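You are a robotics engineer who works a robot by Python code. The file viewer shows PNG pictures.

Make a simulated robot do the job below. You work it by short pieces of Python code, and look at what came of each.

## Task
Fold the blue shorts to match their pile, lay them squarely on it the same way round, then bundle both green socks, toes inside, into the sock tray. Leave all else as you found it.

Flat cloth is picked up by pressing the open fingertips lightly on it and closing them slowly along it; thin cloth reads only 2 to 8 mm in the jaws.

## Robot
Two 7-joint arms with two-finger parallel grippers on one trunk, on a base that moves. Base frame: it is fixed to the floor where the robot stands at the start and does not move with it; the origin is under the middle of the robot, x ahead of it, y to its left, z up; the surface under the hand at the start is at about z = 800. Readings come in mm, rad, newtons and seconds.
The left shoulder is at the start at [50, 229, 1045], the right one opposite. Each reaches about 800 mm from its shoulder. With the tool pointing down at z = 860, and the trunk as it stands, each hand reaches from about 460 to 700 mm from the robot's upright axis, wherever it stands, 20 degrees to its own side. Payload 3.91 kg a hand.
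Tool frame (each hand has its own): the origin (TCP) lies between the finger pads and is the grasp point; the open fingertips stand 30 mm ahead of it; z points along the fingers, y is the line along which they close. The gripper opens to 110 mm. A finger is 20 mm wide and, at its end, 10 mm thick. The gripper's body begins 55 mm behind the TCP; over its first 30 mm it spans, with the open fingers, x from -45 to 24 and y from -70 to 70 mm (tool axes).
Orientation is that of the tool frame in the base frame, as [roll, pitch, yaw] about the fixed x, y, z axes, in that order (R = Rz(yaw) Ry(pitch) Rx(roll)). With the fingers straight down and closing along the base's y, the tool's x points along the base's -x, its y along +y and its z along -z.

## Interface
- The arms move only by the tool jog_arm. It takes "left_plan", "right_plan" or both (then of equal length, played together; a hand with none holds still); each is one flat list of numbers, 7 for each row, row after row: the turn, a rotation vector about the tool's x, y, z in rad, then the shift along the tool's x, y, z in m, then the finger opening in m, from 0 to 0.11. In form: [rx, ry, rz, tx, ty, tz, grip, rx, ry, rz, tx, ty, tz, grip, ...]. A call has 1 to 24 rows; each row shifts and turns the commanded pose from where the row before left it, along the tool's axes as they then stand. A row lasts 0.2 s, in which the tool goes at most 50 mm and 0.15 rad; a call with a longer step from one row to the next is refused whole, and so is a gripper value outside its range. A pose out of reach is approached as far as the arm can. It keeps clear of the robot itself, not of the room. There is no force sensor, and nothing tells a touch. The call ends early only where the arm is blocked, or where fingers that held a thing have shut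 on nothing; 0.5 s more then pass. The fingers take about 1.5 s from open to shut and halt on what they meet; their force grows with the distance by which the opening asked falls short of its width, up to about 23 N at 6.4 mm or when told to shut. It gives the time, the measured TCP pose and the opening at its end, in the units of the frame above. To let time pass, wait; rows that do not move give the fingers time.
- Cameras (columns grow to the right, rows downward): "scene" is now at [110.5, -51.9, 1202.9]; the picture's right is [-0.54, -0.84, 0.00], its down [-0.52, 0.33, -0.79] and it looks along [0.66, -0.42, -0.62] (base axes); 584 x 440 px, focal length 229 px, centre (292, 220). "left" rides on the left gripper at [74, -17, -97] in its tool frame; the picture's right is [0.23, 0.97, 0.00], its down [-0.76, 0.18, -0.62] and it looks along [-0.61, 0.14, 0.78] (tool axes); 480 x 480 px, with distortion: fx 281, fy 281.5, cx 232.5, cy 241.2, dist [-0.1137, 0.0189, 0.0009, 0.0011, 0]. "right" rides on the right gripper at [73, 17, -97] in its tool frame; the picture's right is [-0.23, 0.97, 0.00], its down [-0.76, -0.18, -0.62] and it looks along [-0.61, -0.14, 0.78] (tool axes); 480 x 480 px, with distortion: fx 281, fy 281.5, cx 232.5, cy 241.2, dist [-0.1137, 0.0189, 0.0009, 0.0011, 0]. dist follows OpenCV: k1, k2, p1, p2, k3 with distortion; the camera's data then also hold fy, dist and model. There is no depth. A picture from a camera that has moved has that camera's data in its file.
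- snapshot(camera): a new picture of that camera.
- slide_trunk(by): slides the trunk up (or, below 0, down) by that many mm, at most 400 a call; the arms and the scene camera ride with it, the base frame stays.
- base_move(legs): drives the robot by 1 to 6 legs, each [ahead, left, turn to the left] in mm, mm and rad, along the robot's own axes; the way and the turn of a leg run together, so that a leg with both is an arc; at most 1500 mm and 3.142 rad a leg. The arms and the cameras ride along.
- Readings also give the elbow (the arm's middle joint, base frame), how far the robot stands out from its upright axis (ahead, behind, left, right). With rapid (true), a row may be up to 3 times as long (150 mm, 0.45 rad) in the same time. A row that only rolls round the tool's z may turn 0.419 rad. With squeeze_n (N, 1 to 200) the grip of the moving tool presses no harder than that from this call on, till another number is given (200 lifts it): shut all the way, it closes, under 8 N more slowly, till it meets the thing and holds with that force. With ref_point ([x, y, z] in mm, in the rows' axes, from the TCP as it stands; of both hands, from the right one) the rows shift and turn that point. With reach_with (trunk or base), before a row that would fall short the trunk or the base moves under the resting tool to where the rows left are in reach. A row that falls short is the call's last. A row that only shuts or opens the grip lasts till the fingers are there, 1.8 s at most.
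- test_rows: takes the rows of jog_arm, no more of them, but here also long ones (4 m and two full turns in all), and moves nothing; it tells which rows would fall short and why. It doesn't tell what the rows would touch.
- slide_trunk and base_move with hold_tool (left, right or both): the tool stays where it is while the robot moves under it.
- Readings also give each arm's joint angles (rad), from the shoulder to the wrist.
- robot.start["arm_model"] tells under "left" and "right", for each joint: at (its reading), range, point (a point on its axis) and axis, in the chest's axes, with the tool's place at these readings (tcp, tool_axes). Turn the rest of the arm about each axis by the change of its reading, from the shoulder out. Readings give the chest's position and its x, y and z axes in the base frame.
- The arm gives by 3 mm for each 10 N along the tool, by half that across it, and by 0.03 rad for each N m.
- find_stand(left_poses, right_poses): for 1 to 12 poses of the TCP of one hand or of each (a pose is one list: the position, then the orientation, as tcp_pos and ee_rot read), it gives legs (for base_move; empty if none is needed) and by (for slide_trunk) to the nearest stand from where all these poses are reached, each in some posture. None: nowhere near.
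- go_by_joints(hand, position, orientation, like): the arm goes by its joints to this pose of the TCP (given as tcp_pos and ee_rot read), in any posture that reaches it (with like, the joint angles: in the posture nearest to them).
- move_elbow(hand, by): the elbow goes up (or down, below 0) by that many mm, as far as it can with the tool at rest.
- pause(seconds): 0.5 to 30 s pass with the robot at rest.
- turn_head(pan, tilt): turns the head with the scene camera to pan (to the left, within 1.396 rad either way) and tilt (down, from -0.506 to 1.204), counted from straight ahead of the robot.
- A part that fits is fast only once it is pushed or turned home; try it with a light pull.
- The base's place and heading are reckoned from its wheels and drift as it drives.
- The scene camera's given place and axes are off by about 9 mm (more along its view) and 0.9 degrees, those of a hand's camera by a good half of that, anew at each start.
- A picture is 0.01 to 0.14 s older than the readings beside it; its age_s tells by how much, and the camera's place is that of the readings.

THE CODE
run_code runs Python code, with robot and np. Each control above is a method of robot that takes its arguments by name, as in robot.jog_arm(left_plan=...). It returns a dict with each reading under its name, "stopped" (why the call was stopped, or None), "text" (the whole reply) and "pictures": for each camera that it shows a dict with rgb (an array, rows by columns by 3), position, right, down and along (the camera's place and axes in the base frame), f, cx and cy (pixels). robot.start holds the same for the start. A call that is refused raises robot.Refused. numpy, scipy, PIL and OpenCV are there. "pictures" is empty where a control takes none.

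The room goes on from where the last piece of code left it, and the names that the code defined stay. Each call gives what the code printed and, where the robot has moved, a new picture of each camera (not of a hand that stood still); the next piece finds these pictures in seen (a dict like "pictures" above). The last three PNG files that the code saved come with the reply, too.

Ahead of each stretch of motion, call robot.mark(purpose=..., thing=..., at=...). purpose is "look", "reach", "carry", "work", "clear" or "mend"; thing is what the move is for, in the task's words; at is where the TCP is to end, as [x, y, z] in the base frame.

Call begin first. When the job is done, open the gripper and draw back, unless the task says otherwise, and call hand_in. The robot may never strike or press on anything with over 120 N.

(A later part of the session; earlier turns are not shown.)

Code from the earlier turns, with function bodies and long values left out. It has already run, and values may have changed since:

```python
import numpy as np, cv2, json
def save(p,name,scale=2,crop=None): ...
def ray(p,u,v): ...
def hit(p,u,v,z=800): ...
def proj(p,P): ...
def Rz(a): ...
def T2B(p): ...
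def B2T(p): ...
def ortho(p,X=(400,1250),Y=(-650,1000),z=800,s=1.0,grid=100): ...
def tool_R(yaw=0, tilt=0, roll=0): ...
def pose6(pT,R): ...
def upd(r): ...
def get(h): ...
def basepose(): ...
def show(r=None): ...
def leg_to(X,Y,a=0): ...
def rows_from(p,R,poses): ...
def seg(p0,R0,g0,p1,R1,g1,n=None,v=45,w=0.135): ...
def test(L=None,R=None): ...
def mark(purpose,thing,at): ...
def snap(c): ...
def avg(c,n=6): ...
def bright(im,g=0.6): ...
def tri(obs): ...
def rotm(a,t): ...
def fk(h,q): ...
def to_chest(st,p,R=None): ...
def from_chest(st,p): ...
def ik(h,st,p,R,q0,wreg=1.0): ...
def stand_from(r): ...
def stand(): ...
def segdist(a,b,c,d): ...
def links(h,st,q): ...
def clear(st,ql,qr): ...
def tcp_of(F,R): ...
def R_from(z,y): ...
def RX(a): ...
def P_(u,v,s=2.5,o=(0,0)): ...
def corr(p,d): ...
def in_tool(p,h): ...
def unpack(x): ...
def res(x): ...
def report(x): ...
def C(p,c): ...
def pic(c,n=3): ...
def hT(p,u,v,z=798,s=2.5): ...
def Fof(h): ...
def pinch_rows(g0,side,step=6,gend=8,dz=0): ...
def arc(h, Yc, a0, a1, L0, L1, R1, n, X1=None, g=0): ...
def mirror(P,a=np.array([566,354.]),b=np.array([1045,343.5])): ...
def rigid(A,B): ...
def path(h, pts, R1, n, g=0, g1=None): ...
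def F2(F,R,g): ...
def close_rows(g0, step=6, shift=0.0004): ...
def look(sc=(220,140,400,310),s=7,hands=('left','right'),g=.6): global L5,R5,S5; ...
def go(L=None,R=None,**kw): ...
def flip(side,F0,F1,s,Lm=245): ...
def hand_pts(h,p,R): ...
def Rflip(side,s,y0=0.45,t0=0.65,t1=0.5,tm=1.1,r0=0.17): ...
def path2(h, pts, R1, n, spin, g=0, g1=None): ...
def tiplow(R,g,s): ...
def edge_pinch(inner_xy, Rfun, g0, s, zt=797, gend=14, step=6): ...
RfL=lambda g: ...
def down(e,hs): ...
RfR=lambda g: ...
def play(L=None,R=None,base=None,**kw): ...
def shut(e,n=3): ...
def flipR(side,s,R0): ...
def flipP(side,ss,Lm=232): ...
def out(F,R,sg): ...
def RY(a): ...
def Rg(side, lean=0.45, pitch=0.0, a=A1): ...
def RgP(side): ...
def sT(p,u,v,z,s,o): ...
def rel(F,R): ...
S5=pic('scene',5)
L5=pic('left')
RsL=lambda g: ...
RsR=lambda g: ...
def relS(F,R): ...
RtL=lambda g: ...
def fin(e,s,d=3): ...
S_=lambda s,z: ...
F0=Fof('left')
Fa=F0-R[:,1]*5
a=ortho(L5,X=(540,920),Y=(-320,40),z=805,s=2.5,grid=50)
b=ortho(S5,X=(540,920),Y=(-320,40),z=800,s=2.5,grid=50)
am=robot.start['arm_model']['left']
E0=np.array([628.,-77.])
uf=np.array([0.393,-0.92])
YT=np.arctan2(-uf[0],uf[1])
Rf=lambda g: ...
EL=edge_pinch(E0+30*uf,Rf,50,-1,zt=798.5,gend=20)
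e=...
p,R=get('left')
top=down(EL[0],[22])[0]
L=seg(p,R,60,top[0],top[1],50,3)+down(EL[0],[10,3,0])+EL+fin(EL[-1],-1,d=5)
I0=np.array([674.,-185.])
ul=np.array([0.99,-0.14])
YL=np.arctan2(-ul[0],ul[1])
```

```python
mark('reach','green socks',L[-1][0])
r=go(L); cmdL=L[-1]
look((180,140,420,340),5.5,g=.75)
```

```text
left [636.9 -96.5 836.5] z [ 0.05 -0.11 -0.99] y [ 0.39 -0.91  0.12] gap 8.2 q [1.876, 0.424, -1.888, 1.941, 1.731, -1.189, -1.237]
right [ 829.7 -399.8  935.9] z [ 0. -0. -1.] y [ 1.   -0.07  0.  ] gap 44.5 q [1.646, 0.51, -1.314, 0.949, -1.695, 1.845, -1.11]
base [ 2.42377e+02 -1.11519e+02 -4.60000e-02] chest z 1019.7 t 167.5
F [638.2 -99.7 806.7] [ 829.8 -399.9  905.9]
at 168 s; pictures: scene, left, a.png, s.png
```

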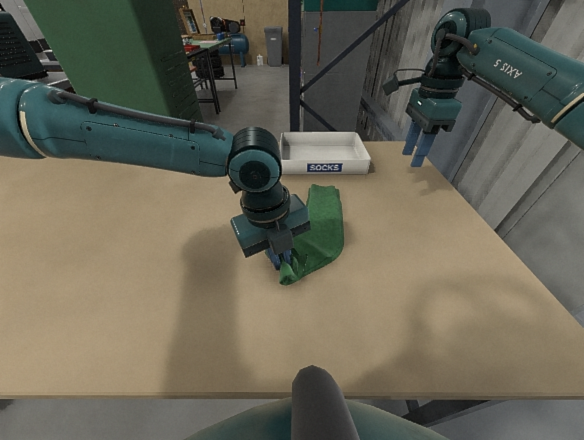

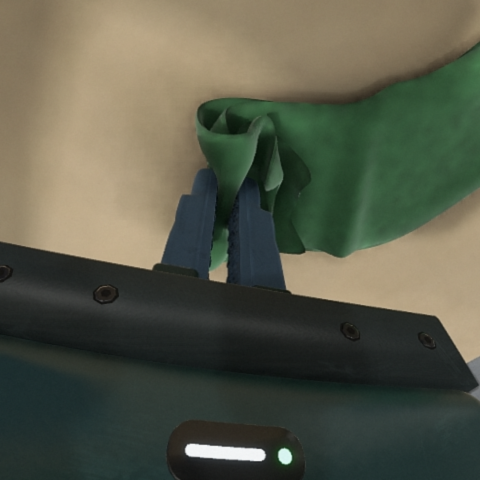

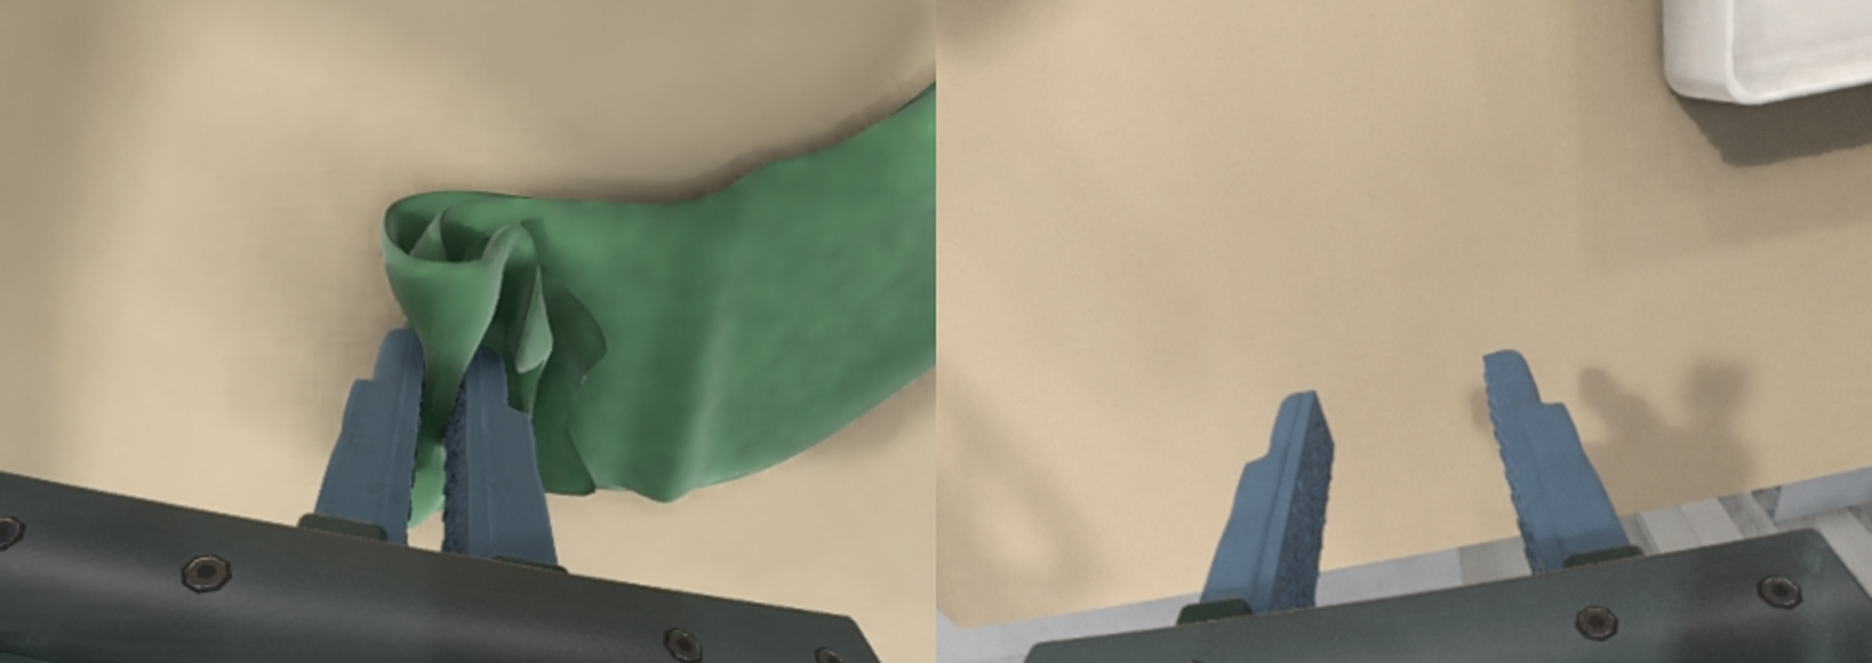

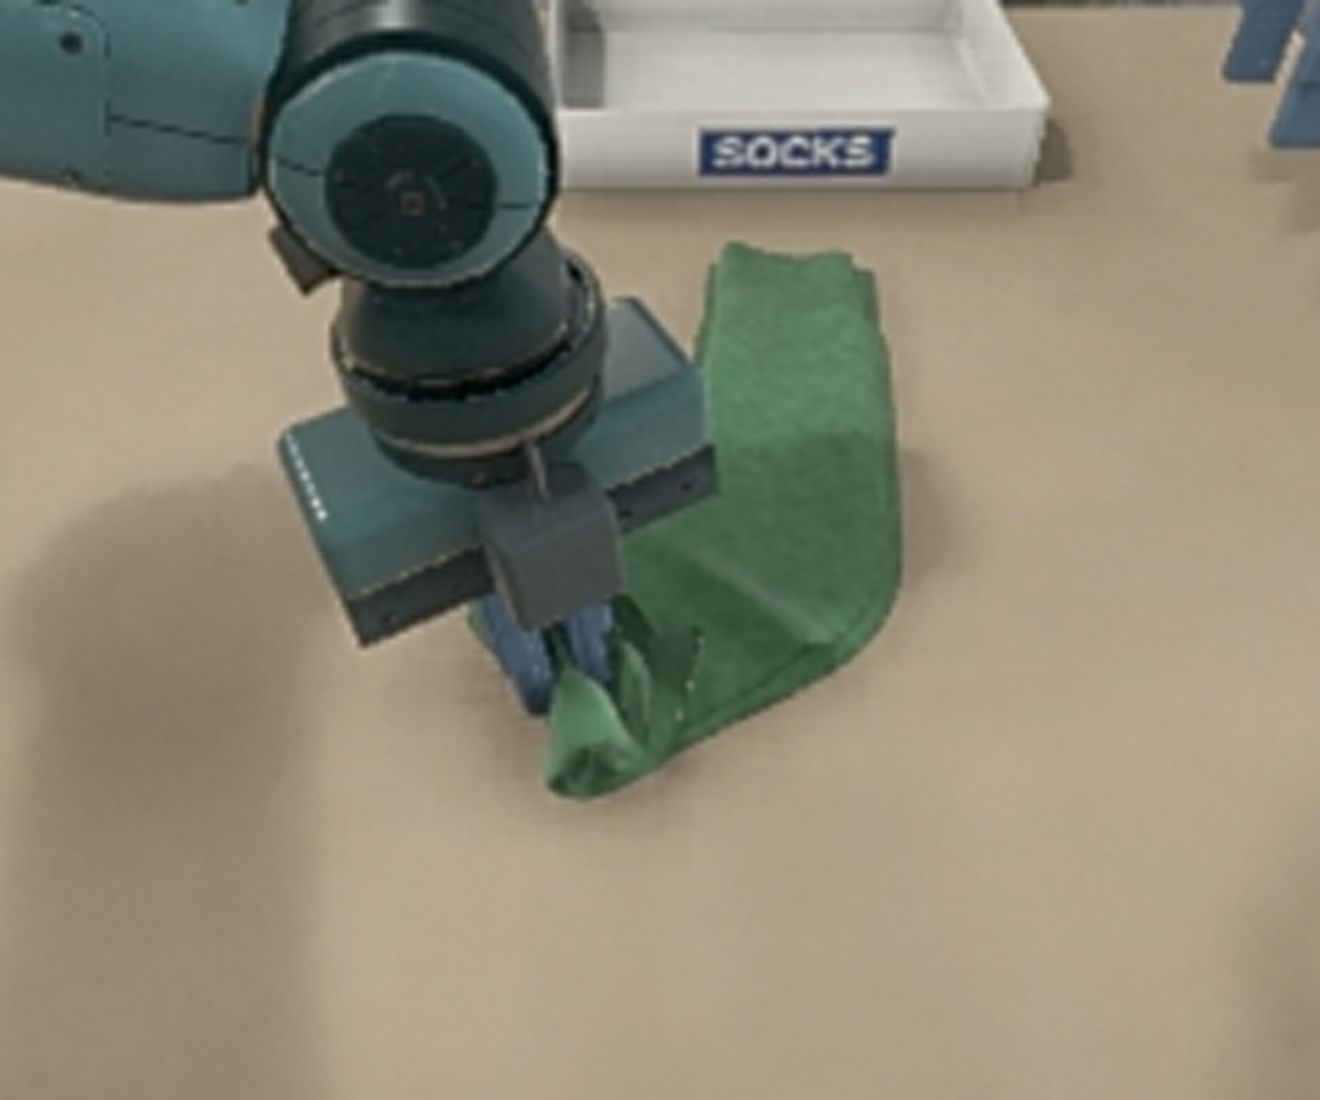

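```python
aa=np.array([0.609,0.793]); nn=np.array([0.793,-0.609])
def flip(th):
    t=th/np.pi; r_=80-7*np.sin(th)
    F=np.r_[I0+45.5*aa-r_*np.cos(th)*nn, 806+9*t+(r_-8)*np.sin(th)]
    R=tool_R(YT+(YL-YT)*(1-np.cos(th))/2, 0.3*np.sin(th)+0.15*t, 0.12-0.40*t)
    return F2(F,R,0)
L=[flip(th) for th in np.radians(np.arange(10,126,11.5))]
print(test(L+[flip(th) for th in np.radians(np.arange(135,181,9))]))
mark('work','green socks',L[-1][0])
r=play(L,None,base={'left':cmdL[:2]}); show(r)
look((180,140,420,340),5.5,g=.75)
```

```text
every row is in reach
left [ 744.3 -166.6  893.5] z [-0.27 -0.26 -0.93] y [ 0.9  -0.4  -0.15] gap 7.5 q [1.789, 0.115, -1.792, 1.056, 2.241, -1.457, -1.038]
right [ 830.4 -400.1  935.4] z [ 0. -0. -1.] y [ 1.   -0.07  0.  ] gap 44.5 q [1.648, 0.508, -1.314, 0.948, -1.695, 1.847, -1.11]
base [ 2.42416e+02 -1.11611e+02 -4.60000e-02] chest z 1018.9 t 170.3
at 172 s; pictures: scene, left, a.png, s.png
```

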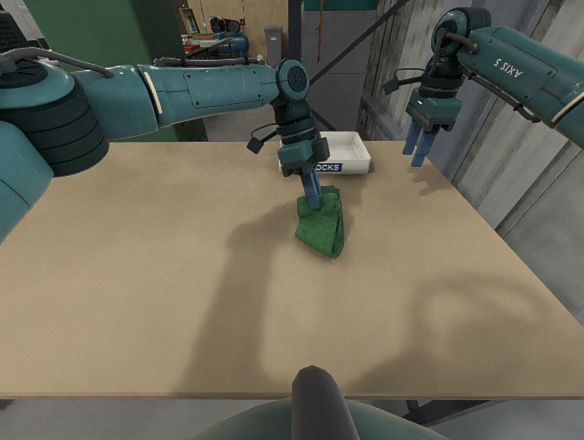

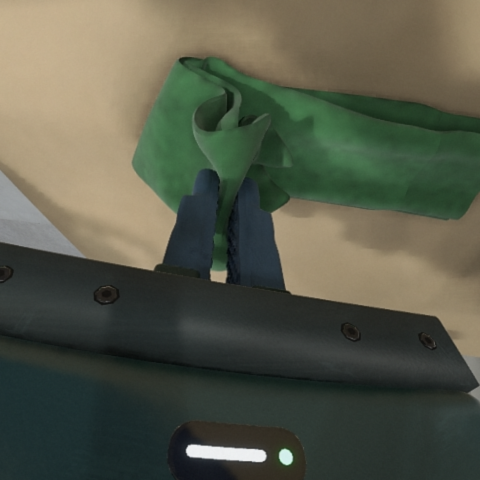

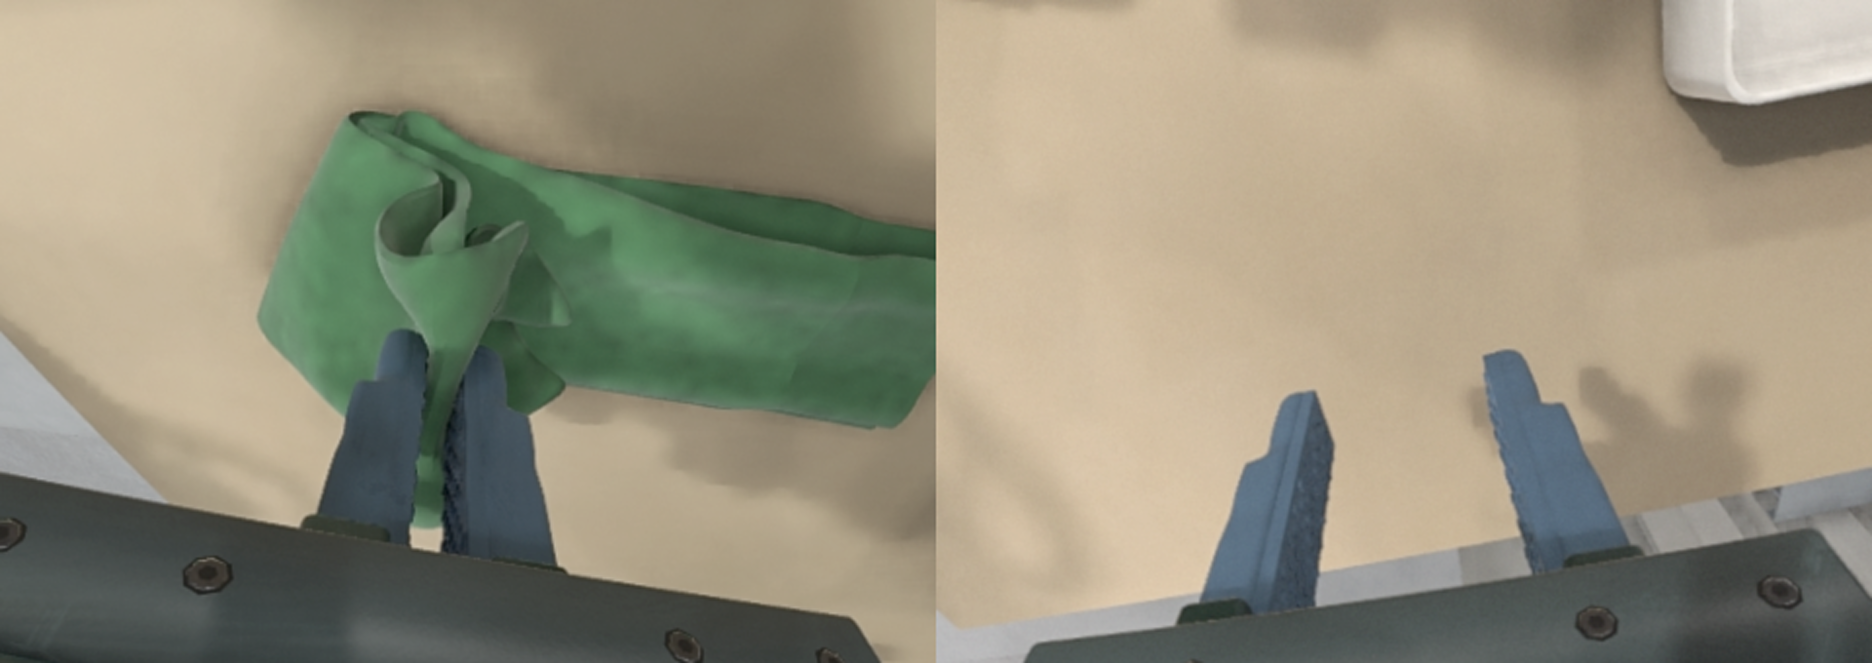

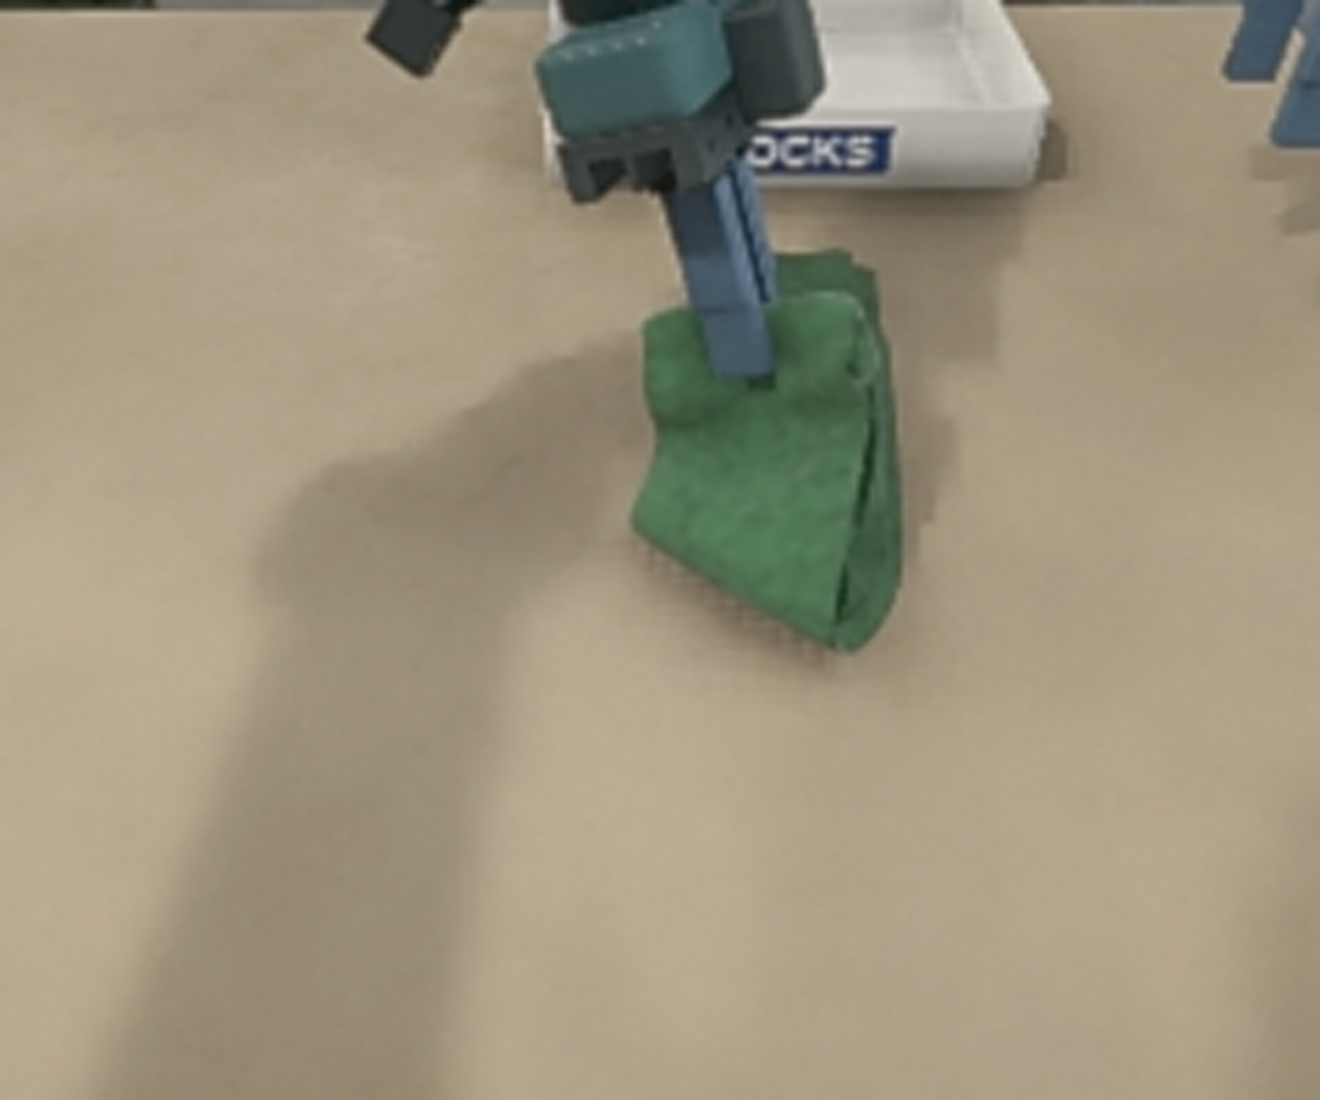

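```python
a=ortho(L5,X=(580,920),Y=(-320,-40),z=804,s=3,grid=50); b=ortho(S5,X=(580,920),Y=(-320,-40),z=800,s=3,grid=50)
save(np.hstack([bright(a,.7),bright(b,.7)]),'a.png',1)
print(Fof('left'))
```

```text
[ 736.18618941 -174.48368505  865.72108166]
at 172 s; pictures: a.png
```

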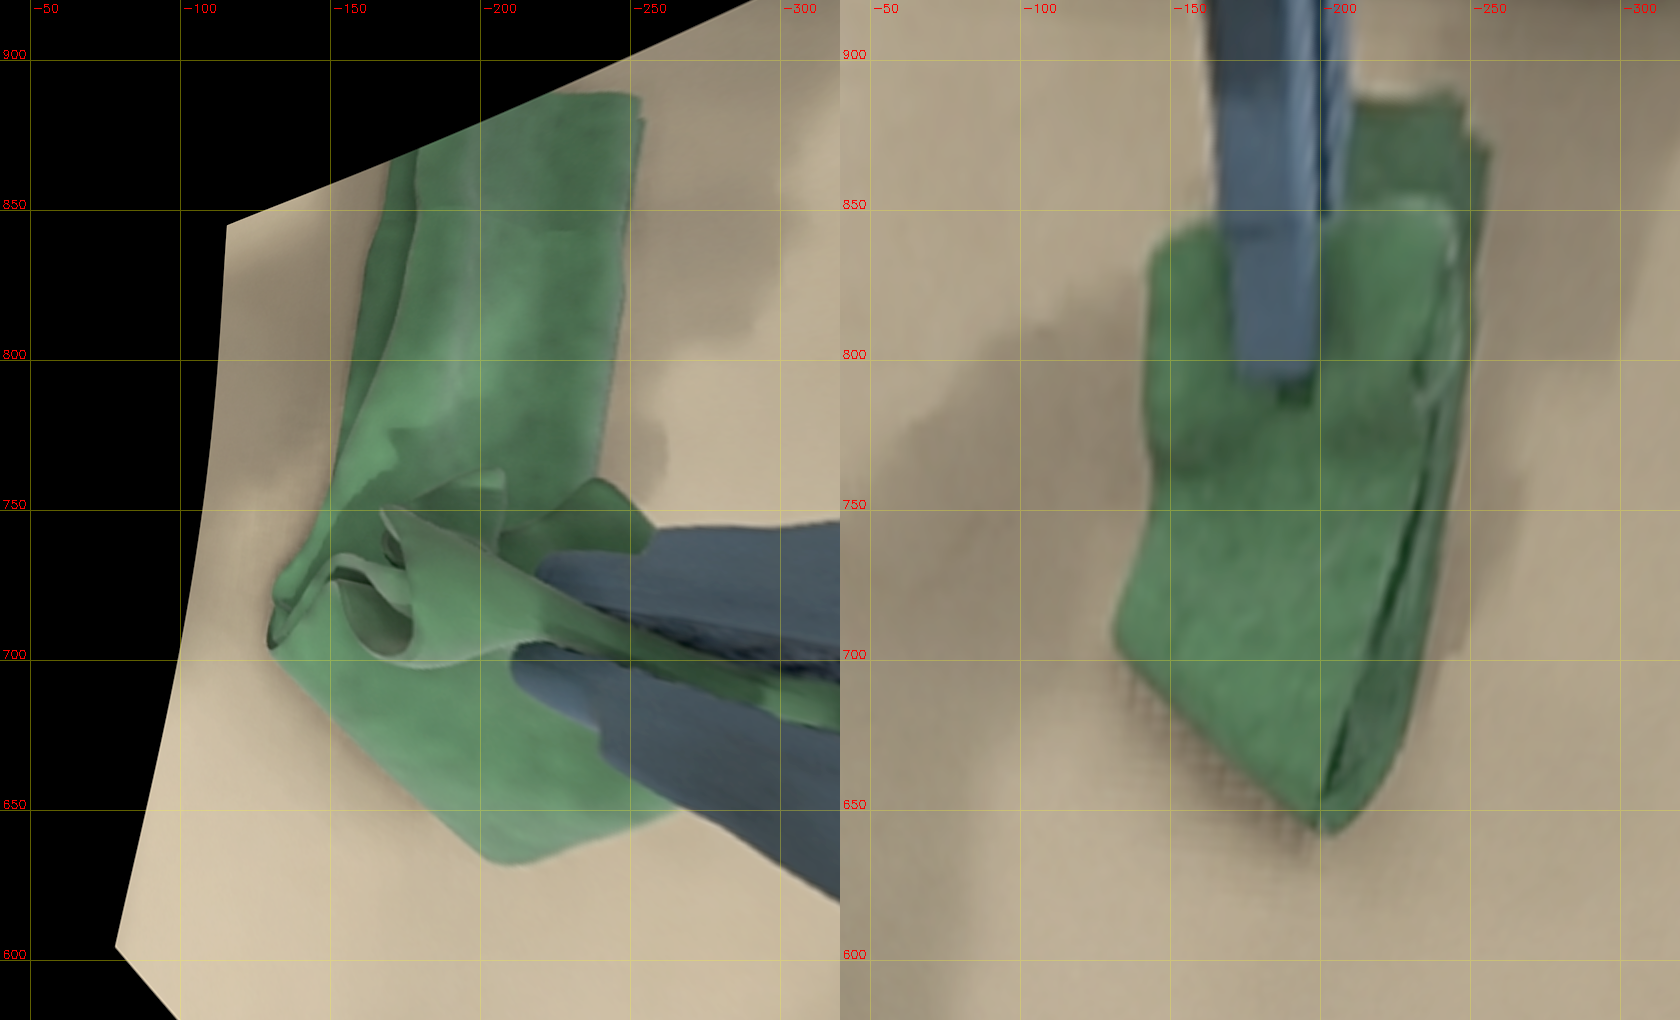

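```python
R1=tool_R(YL-0.03,0.17,-0.34)
L=path('left',[(742,-182,845),(750,-189,826),(763,-195,816)],R1,8)
print(test(L))
mark('work','green socks',L[-1][0])
r=go(L)
look((180,140,420,340),5.5,g=.75)
```

```text
every row is in reach
left [ 772.7 -191.4  845.2] z [-0.36 -0.1  -0.93] y [ 0.92 -0.21 -0.33] gap 7.5 q [1.625, -0.321, -1.909, 0.271, 2.222, -1.765, -1.127]
right [ 830.2 -399.9  935.5] z [ 0. -0. -1.] y [ 1.   -0.07  0.  ] gap 44.5 q [1.648, 0.508, -1.314, 0.948, -1.695, 1.847, -1.11]
base [ 2.42416e+02 -1.11611e+02 -4.60000e-02] chest z 1019.0 t 174.3
F [ 762.  -194.3  817.3] [ 830.3 -400.   905.5]
at 174 s; pictures: scene, left, a.png, s.png
```

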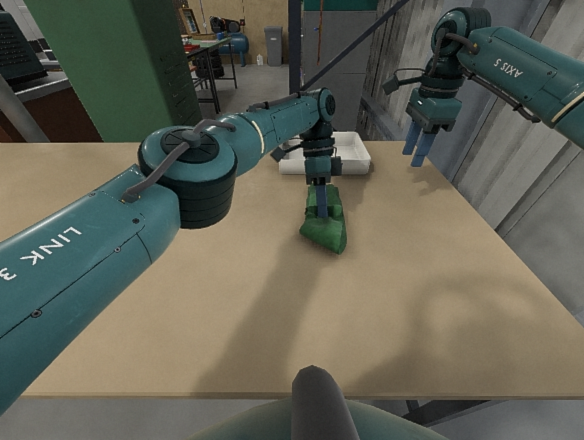

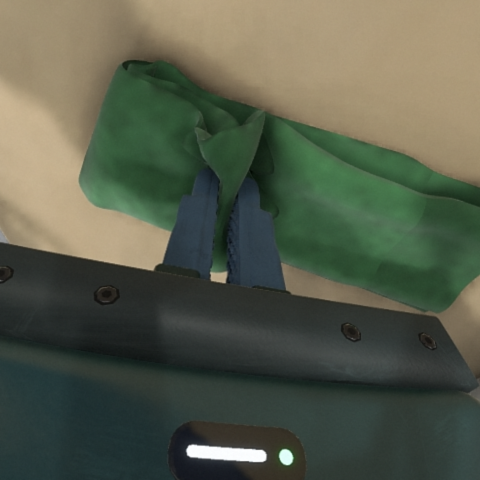

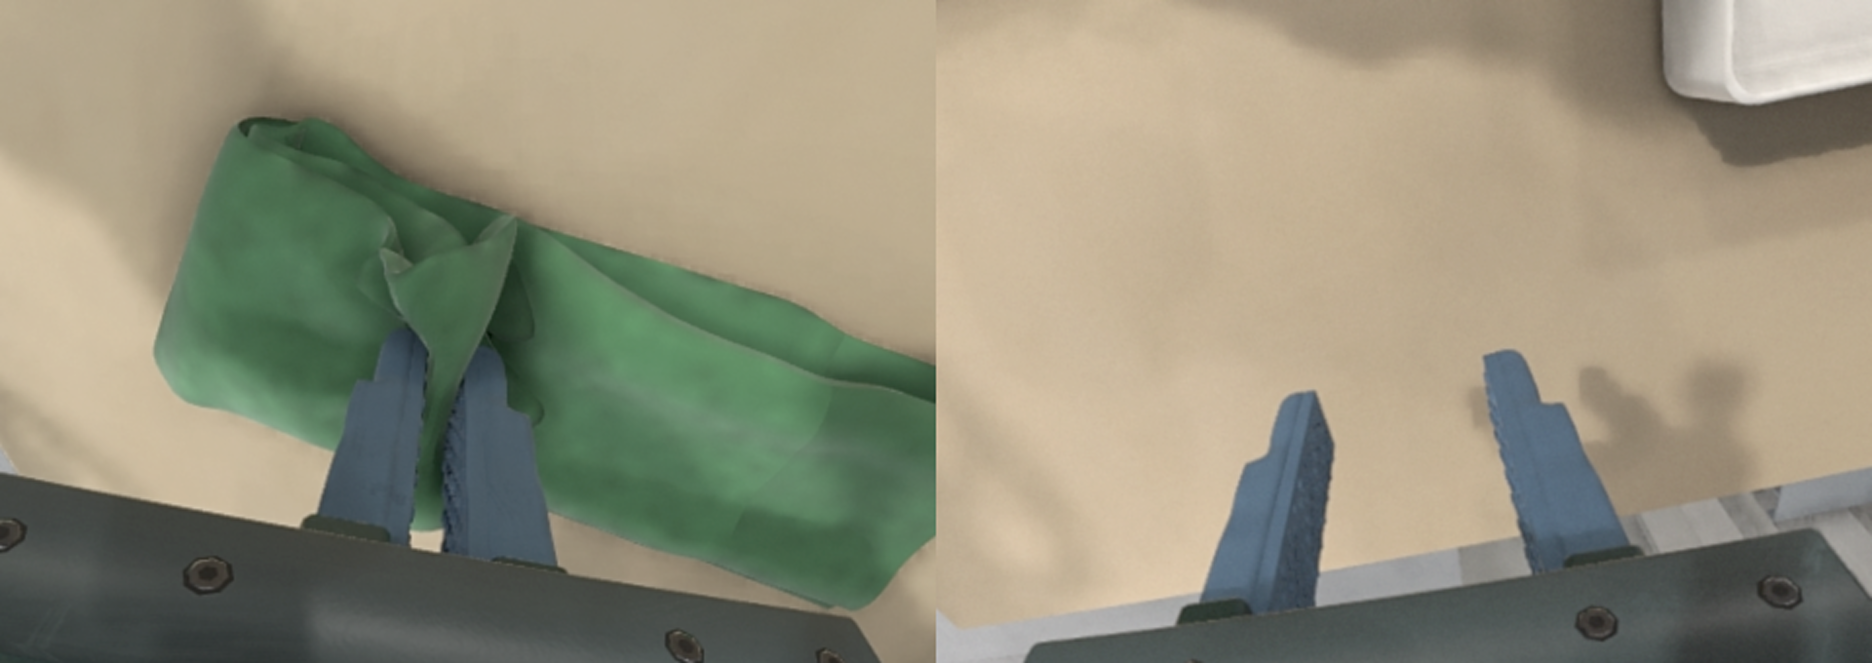

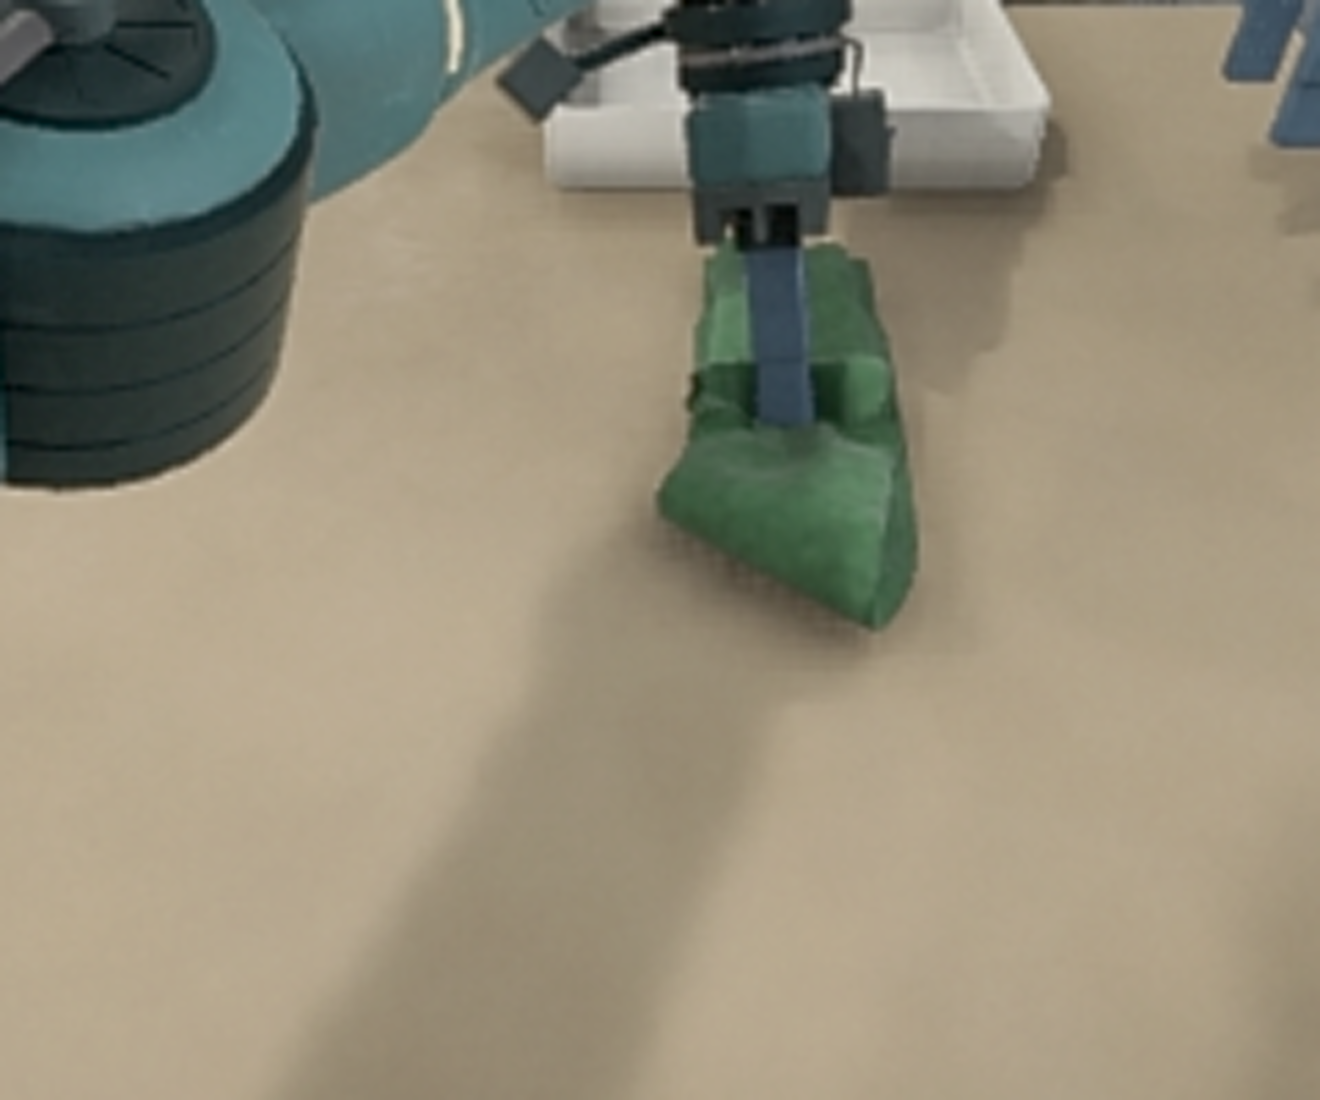

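```python
p,R=get('left'); F0=Fof('left')
L=[F2(F0+[0,0,1],R,16),F2(F0+[0,0,2],R,24),F2(F0+[0,0,2],R,24)]
Rb=tool_R(YL,0.15,-0.2)
L+=[F2(F0+[3,0,14],R,24),F2(F0+[6,1,30],tool_R(YL,0.17,-0.27),24),F2(F0+[5,4,48],Rb,24)]
e=F2(np.array([700,-10,900.]),tool_R(YL,0.1,0),45)
L+=[F2(F0+[-3,22,66],tool_R(YL,0.14,-0.14),26)]
L+=seg(L[-1][0],L[-1][1],26,e[0],e[1],45,5)
mark('clear','green socks',L[-1][0])
r=go(L)
look((180,140,420,340),5.5,g=.75)
```

```text
left [701.   -7.8 927.8] z [-0.02 -0.1  -0.99] y [ 0.99 -0.14 -0.  ] gap 44.6 q [2.173, 0.574, -2.054, 1.731, 2.117, -1.306, -0.691]
right [ 830.6 -400.3  935.1] z [ 0. -0. -1.] y [ 1.   -0.08  0.  ] gap 44.5 q [1.648, 0.508, -1.314, 0.946, -1.695, 1.848, -1.112]
base [ 2.42416e+02 -1.11611e+02 -4.60000e-02] chest z 1018.4 t 177.7
F [700.5 -10.8 898. ] [ 830.6 -400.4  905.1]
at 178 s; pictures: scene, left, a.png, s.png
```

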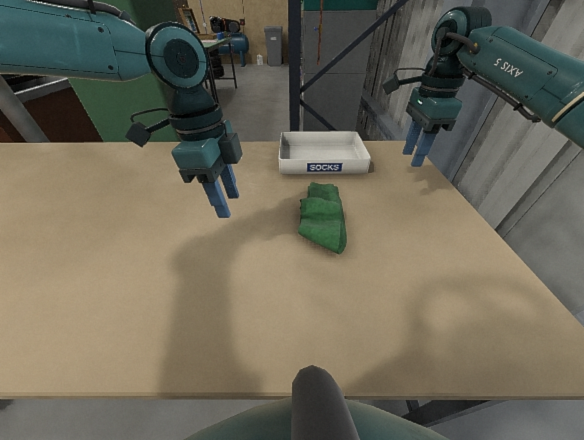

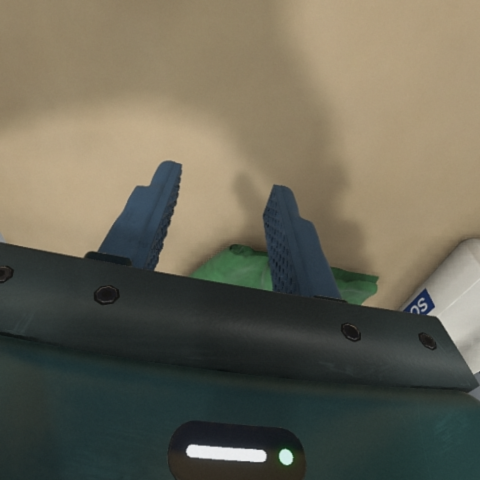

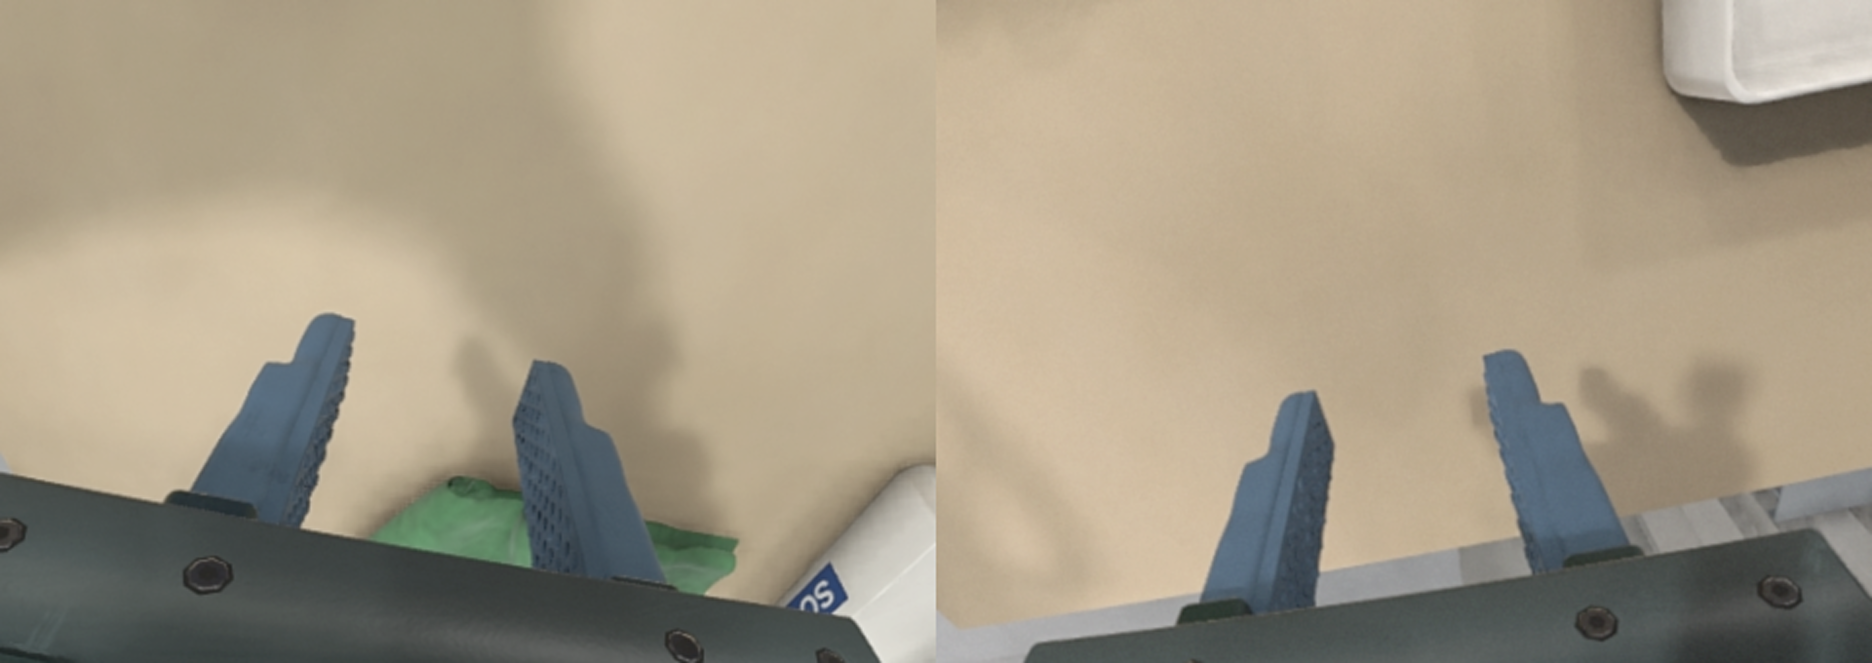

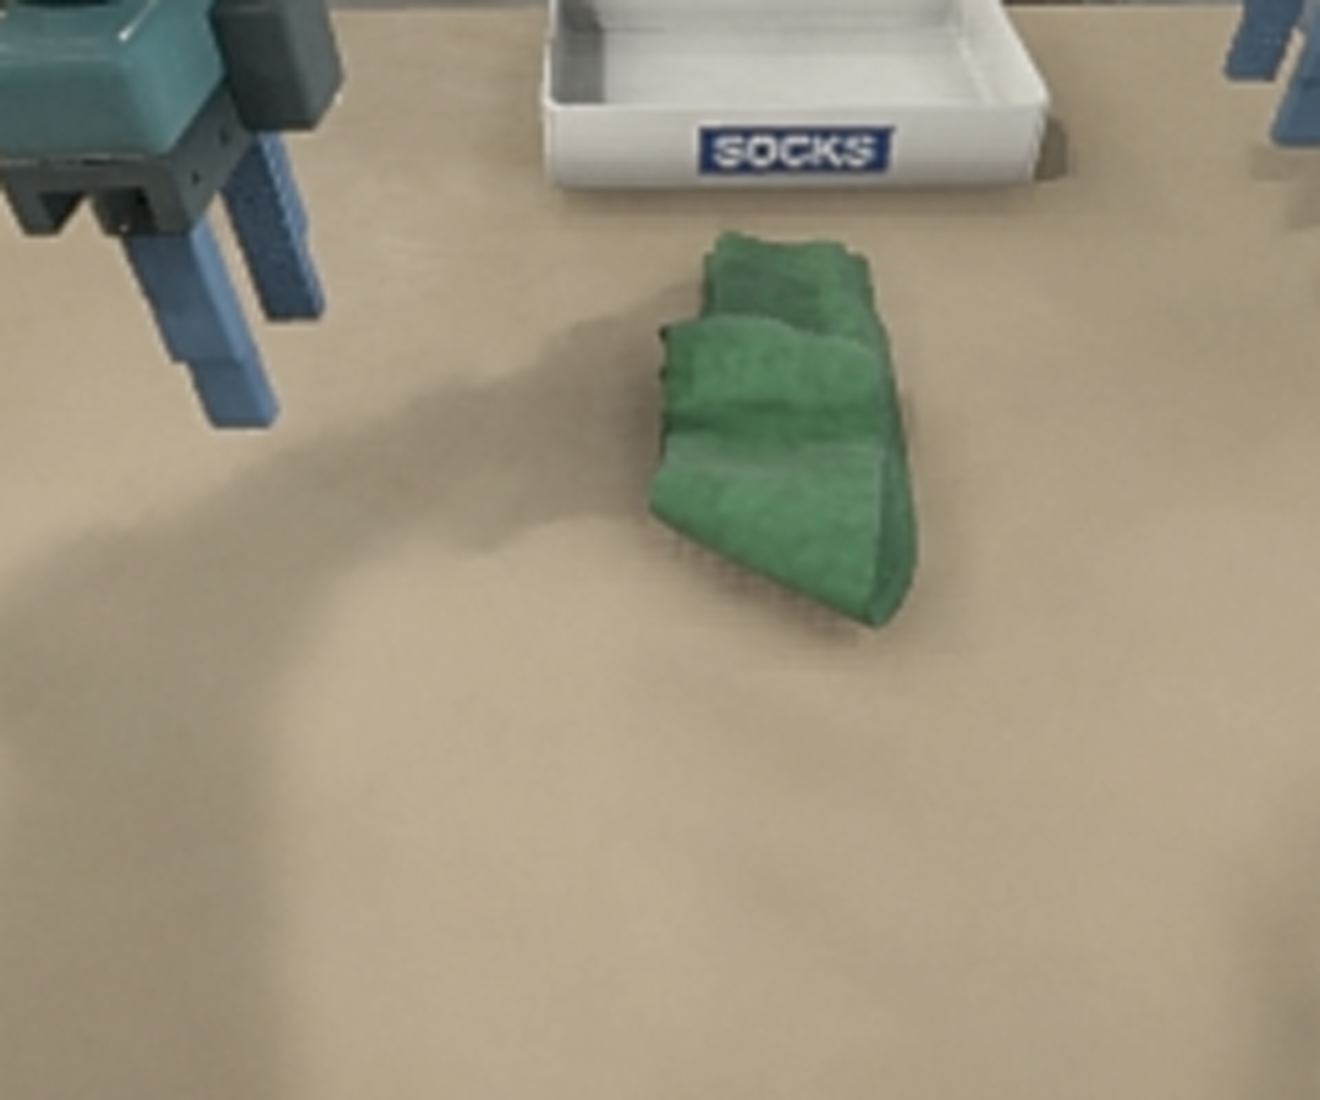

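```python
b=ortho(S5,X=(600,1180),Y=(-420,-40),z=800,s=1.8,grid=50); c=ortho(S5,X=(600,1180),Y=(-420,-40),z=857,s=1.8,grid=50)
save(np.hstack([bright(b,.8),bright(c,.9)]),'a.png',1)
for hd in (0.3,0.45,0.55,0.65):
    sh=np.array([242,-112])+Rz(hd)[:2,:2]@[50,-229]
    print(hd,sh.round(0),[round(np.linalg.norm(sh-w)) for w in([896,-215],[640,-190],[1035,-230],[1035-44,-230])])
```

```text
0.3 [ 357. -316.] [548, 309, 683, 639]
0.45 [ 387. -296.] [516, 275, 652, 608]
0.55 [ 404. -281.] [496, 253, 633, 589]
0.65 [ 420. -264.] [478, 232, 616, 572]
at 178 s; pictures: a.png
```

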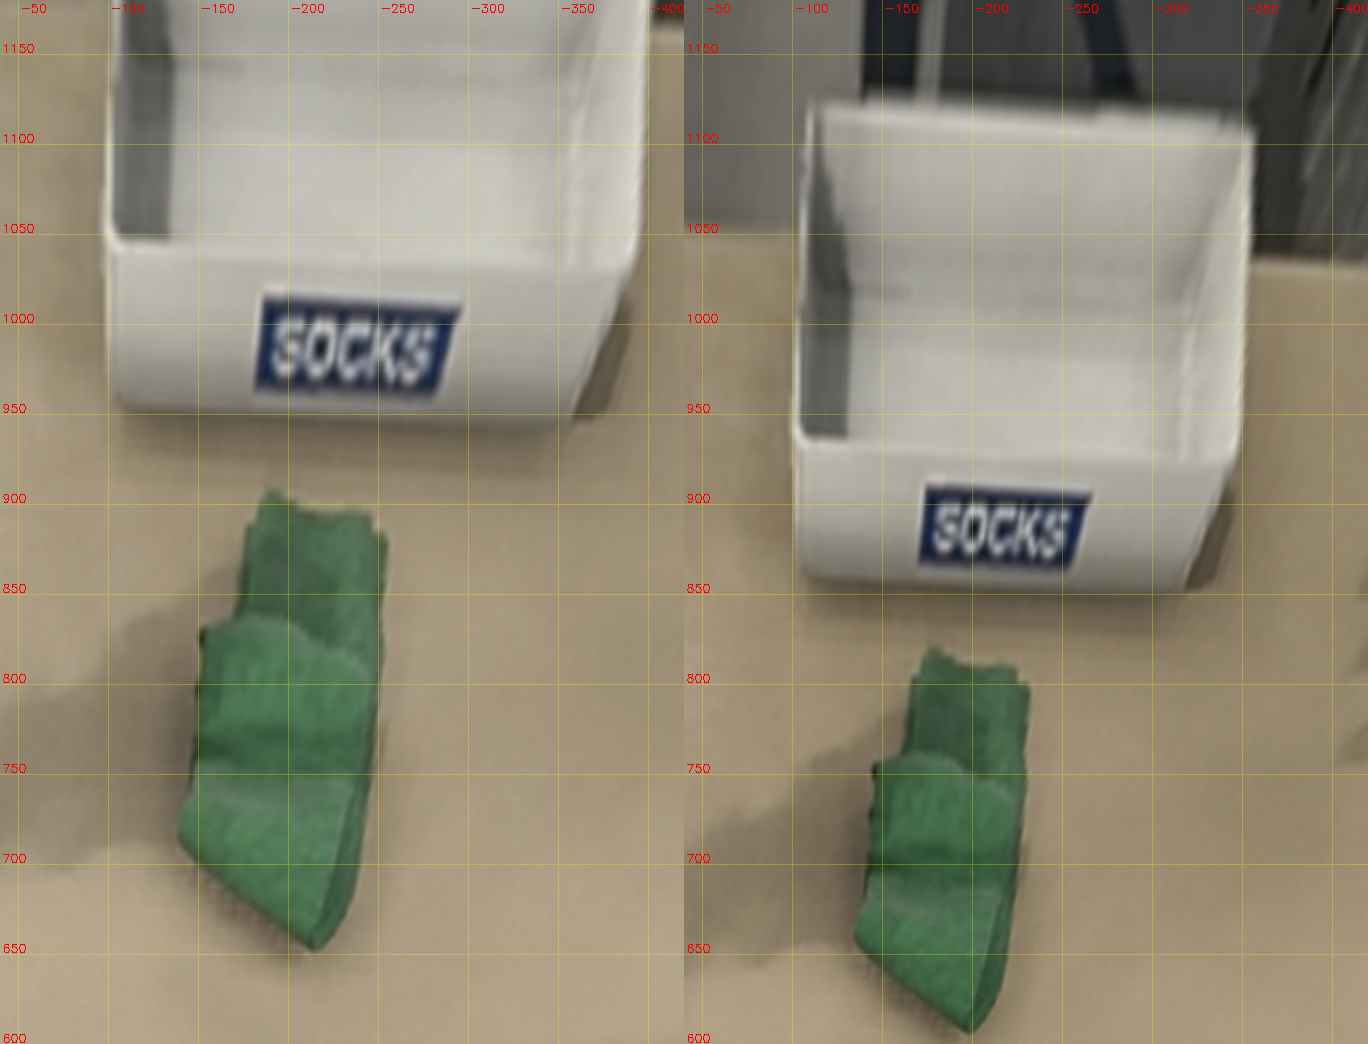

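```python
mark('reach','green socks',[888,-212,890])
r=upd(robot.base_move(legs=[[0,0,0.366]])); show(r); print(r['stopped'])
p,R=get('right'); e=F2(np.array([886,-212,858.]),tool_R(YL,0,-0.03),50)
Rr=seg(p,R,44.5,e[0],e[1],50,5)
r=go(None,Rr)
look((260,120,500,320),5.5,g=.75)
```

```text
left [631.4 151.4 927.8] z [ 0.02 -0.1  -0.99] y [ 0.97  0.23 -0.  ] gap 44.6 q [2.173, 0.576, -2.053, 1.733, 2.115, -1.304, -0.689]
right [ 894.7 -167.2  935.1] z [ 0. -0. -1.] y [0.96 0.29 0.  ] gap 44.5 q [1.648, 0.508, -1.314, 0.946, -1.695, 1.848, -1.112]
base [ 240.039 -114.227    0.33 ] chest z 1018.4 t 179.4
None
left [631.3 151.7 927.8] z [ 0.02 -0.1  -0.99] y [ 0.97  0.23 -0.  ] gap 44.6 q [2.173, 0.576, -2.053, 1.733, 2.115, -1.304, -0.689]
right [ 887.2 -212.3  888. ] z [-0.03  0.01 -1.  ] y [ 0.99 -0.14 -0.03] gap 50.4 q [1.543, 0.663, -1.3, 1.096, -1.686, 1.801, -0.682]
base [ 240.039 -114.227    0.33 ] chest z 1018.4 t 180.7
F [632.  148.7 898. ] [ 886.4 -212.2  858. ]
at 181 s; pictures: scene, right, left, a.png, s.png
```

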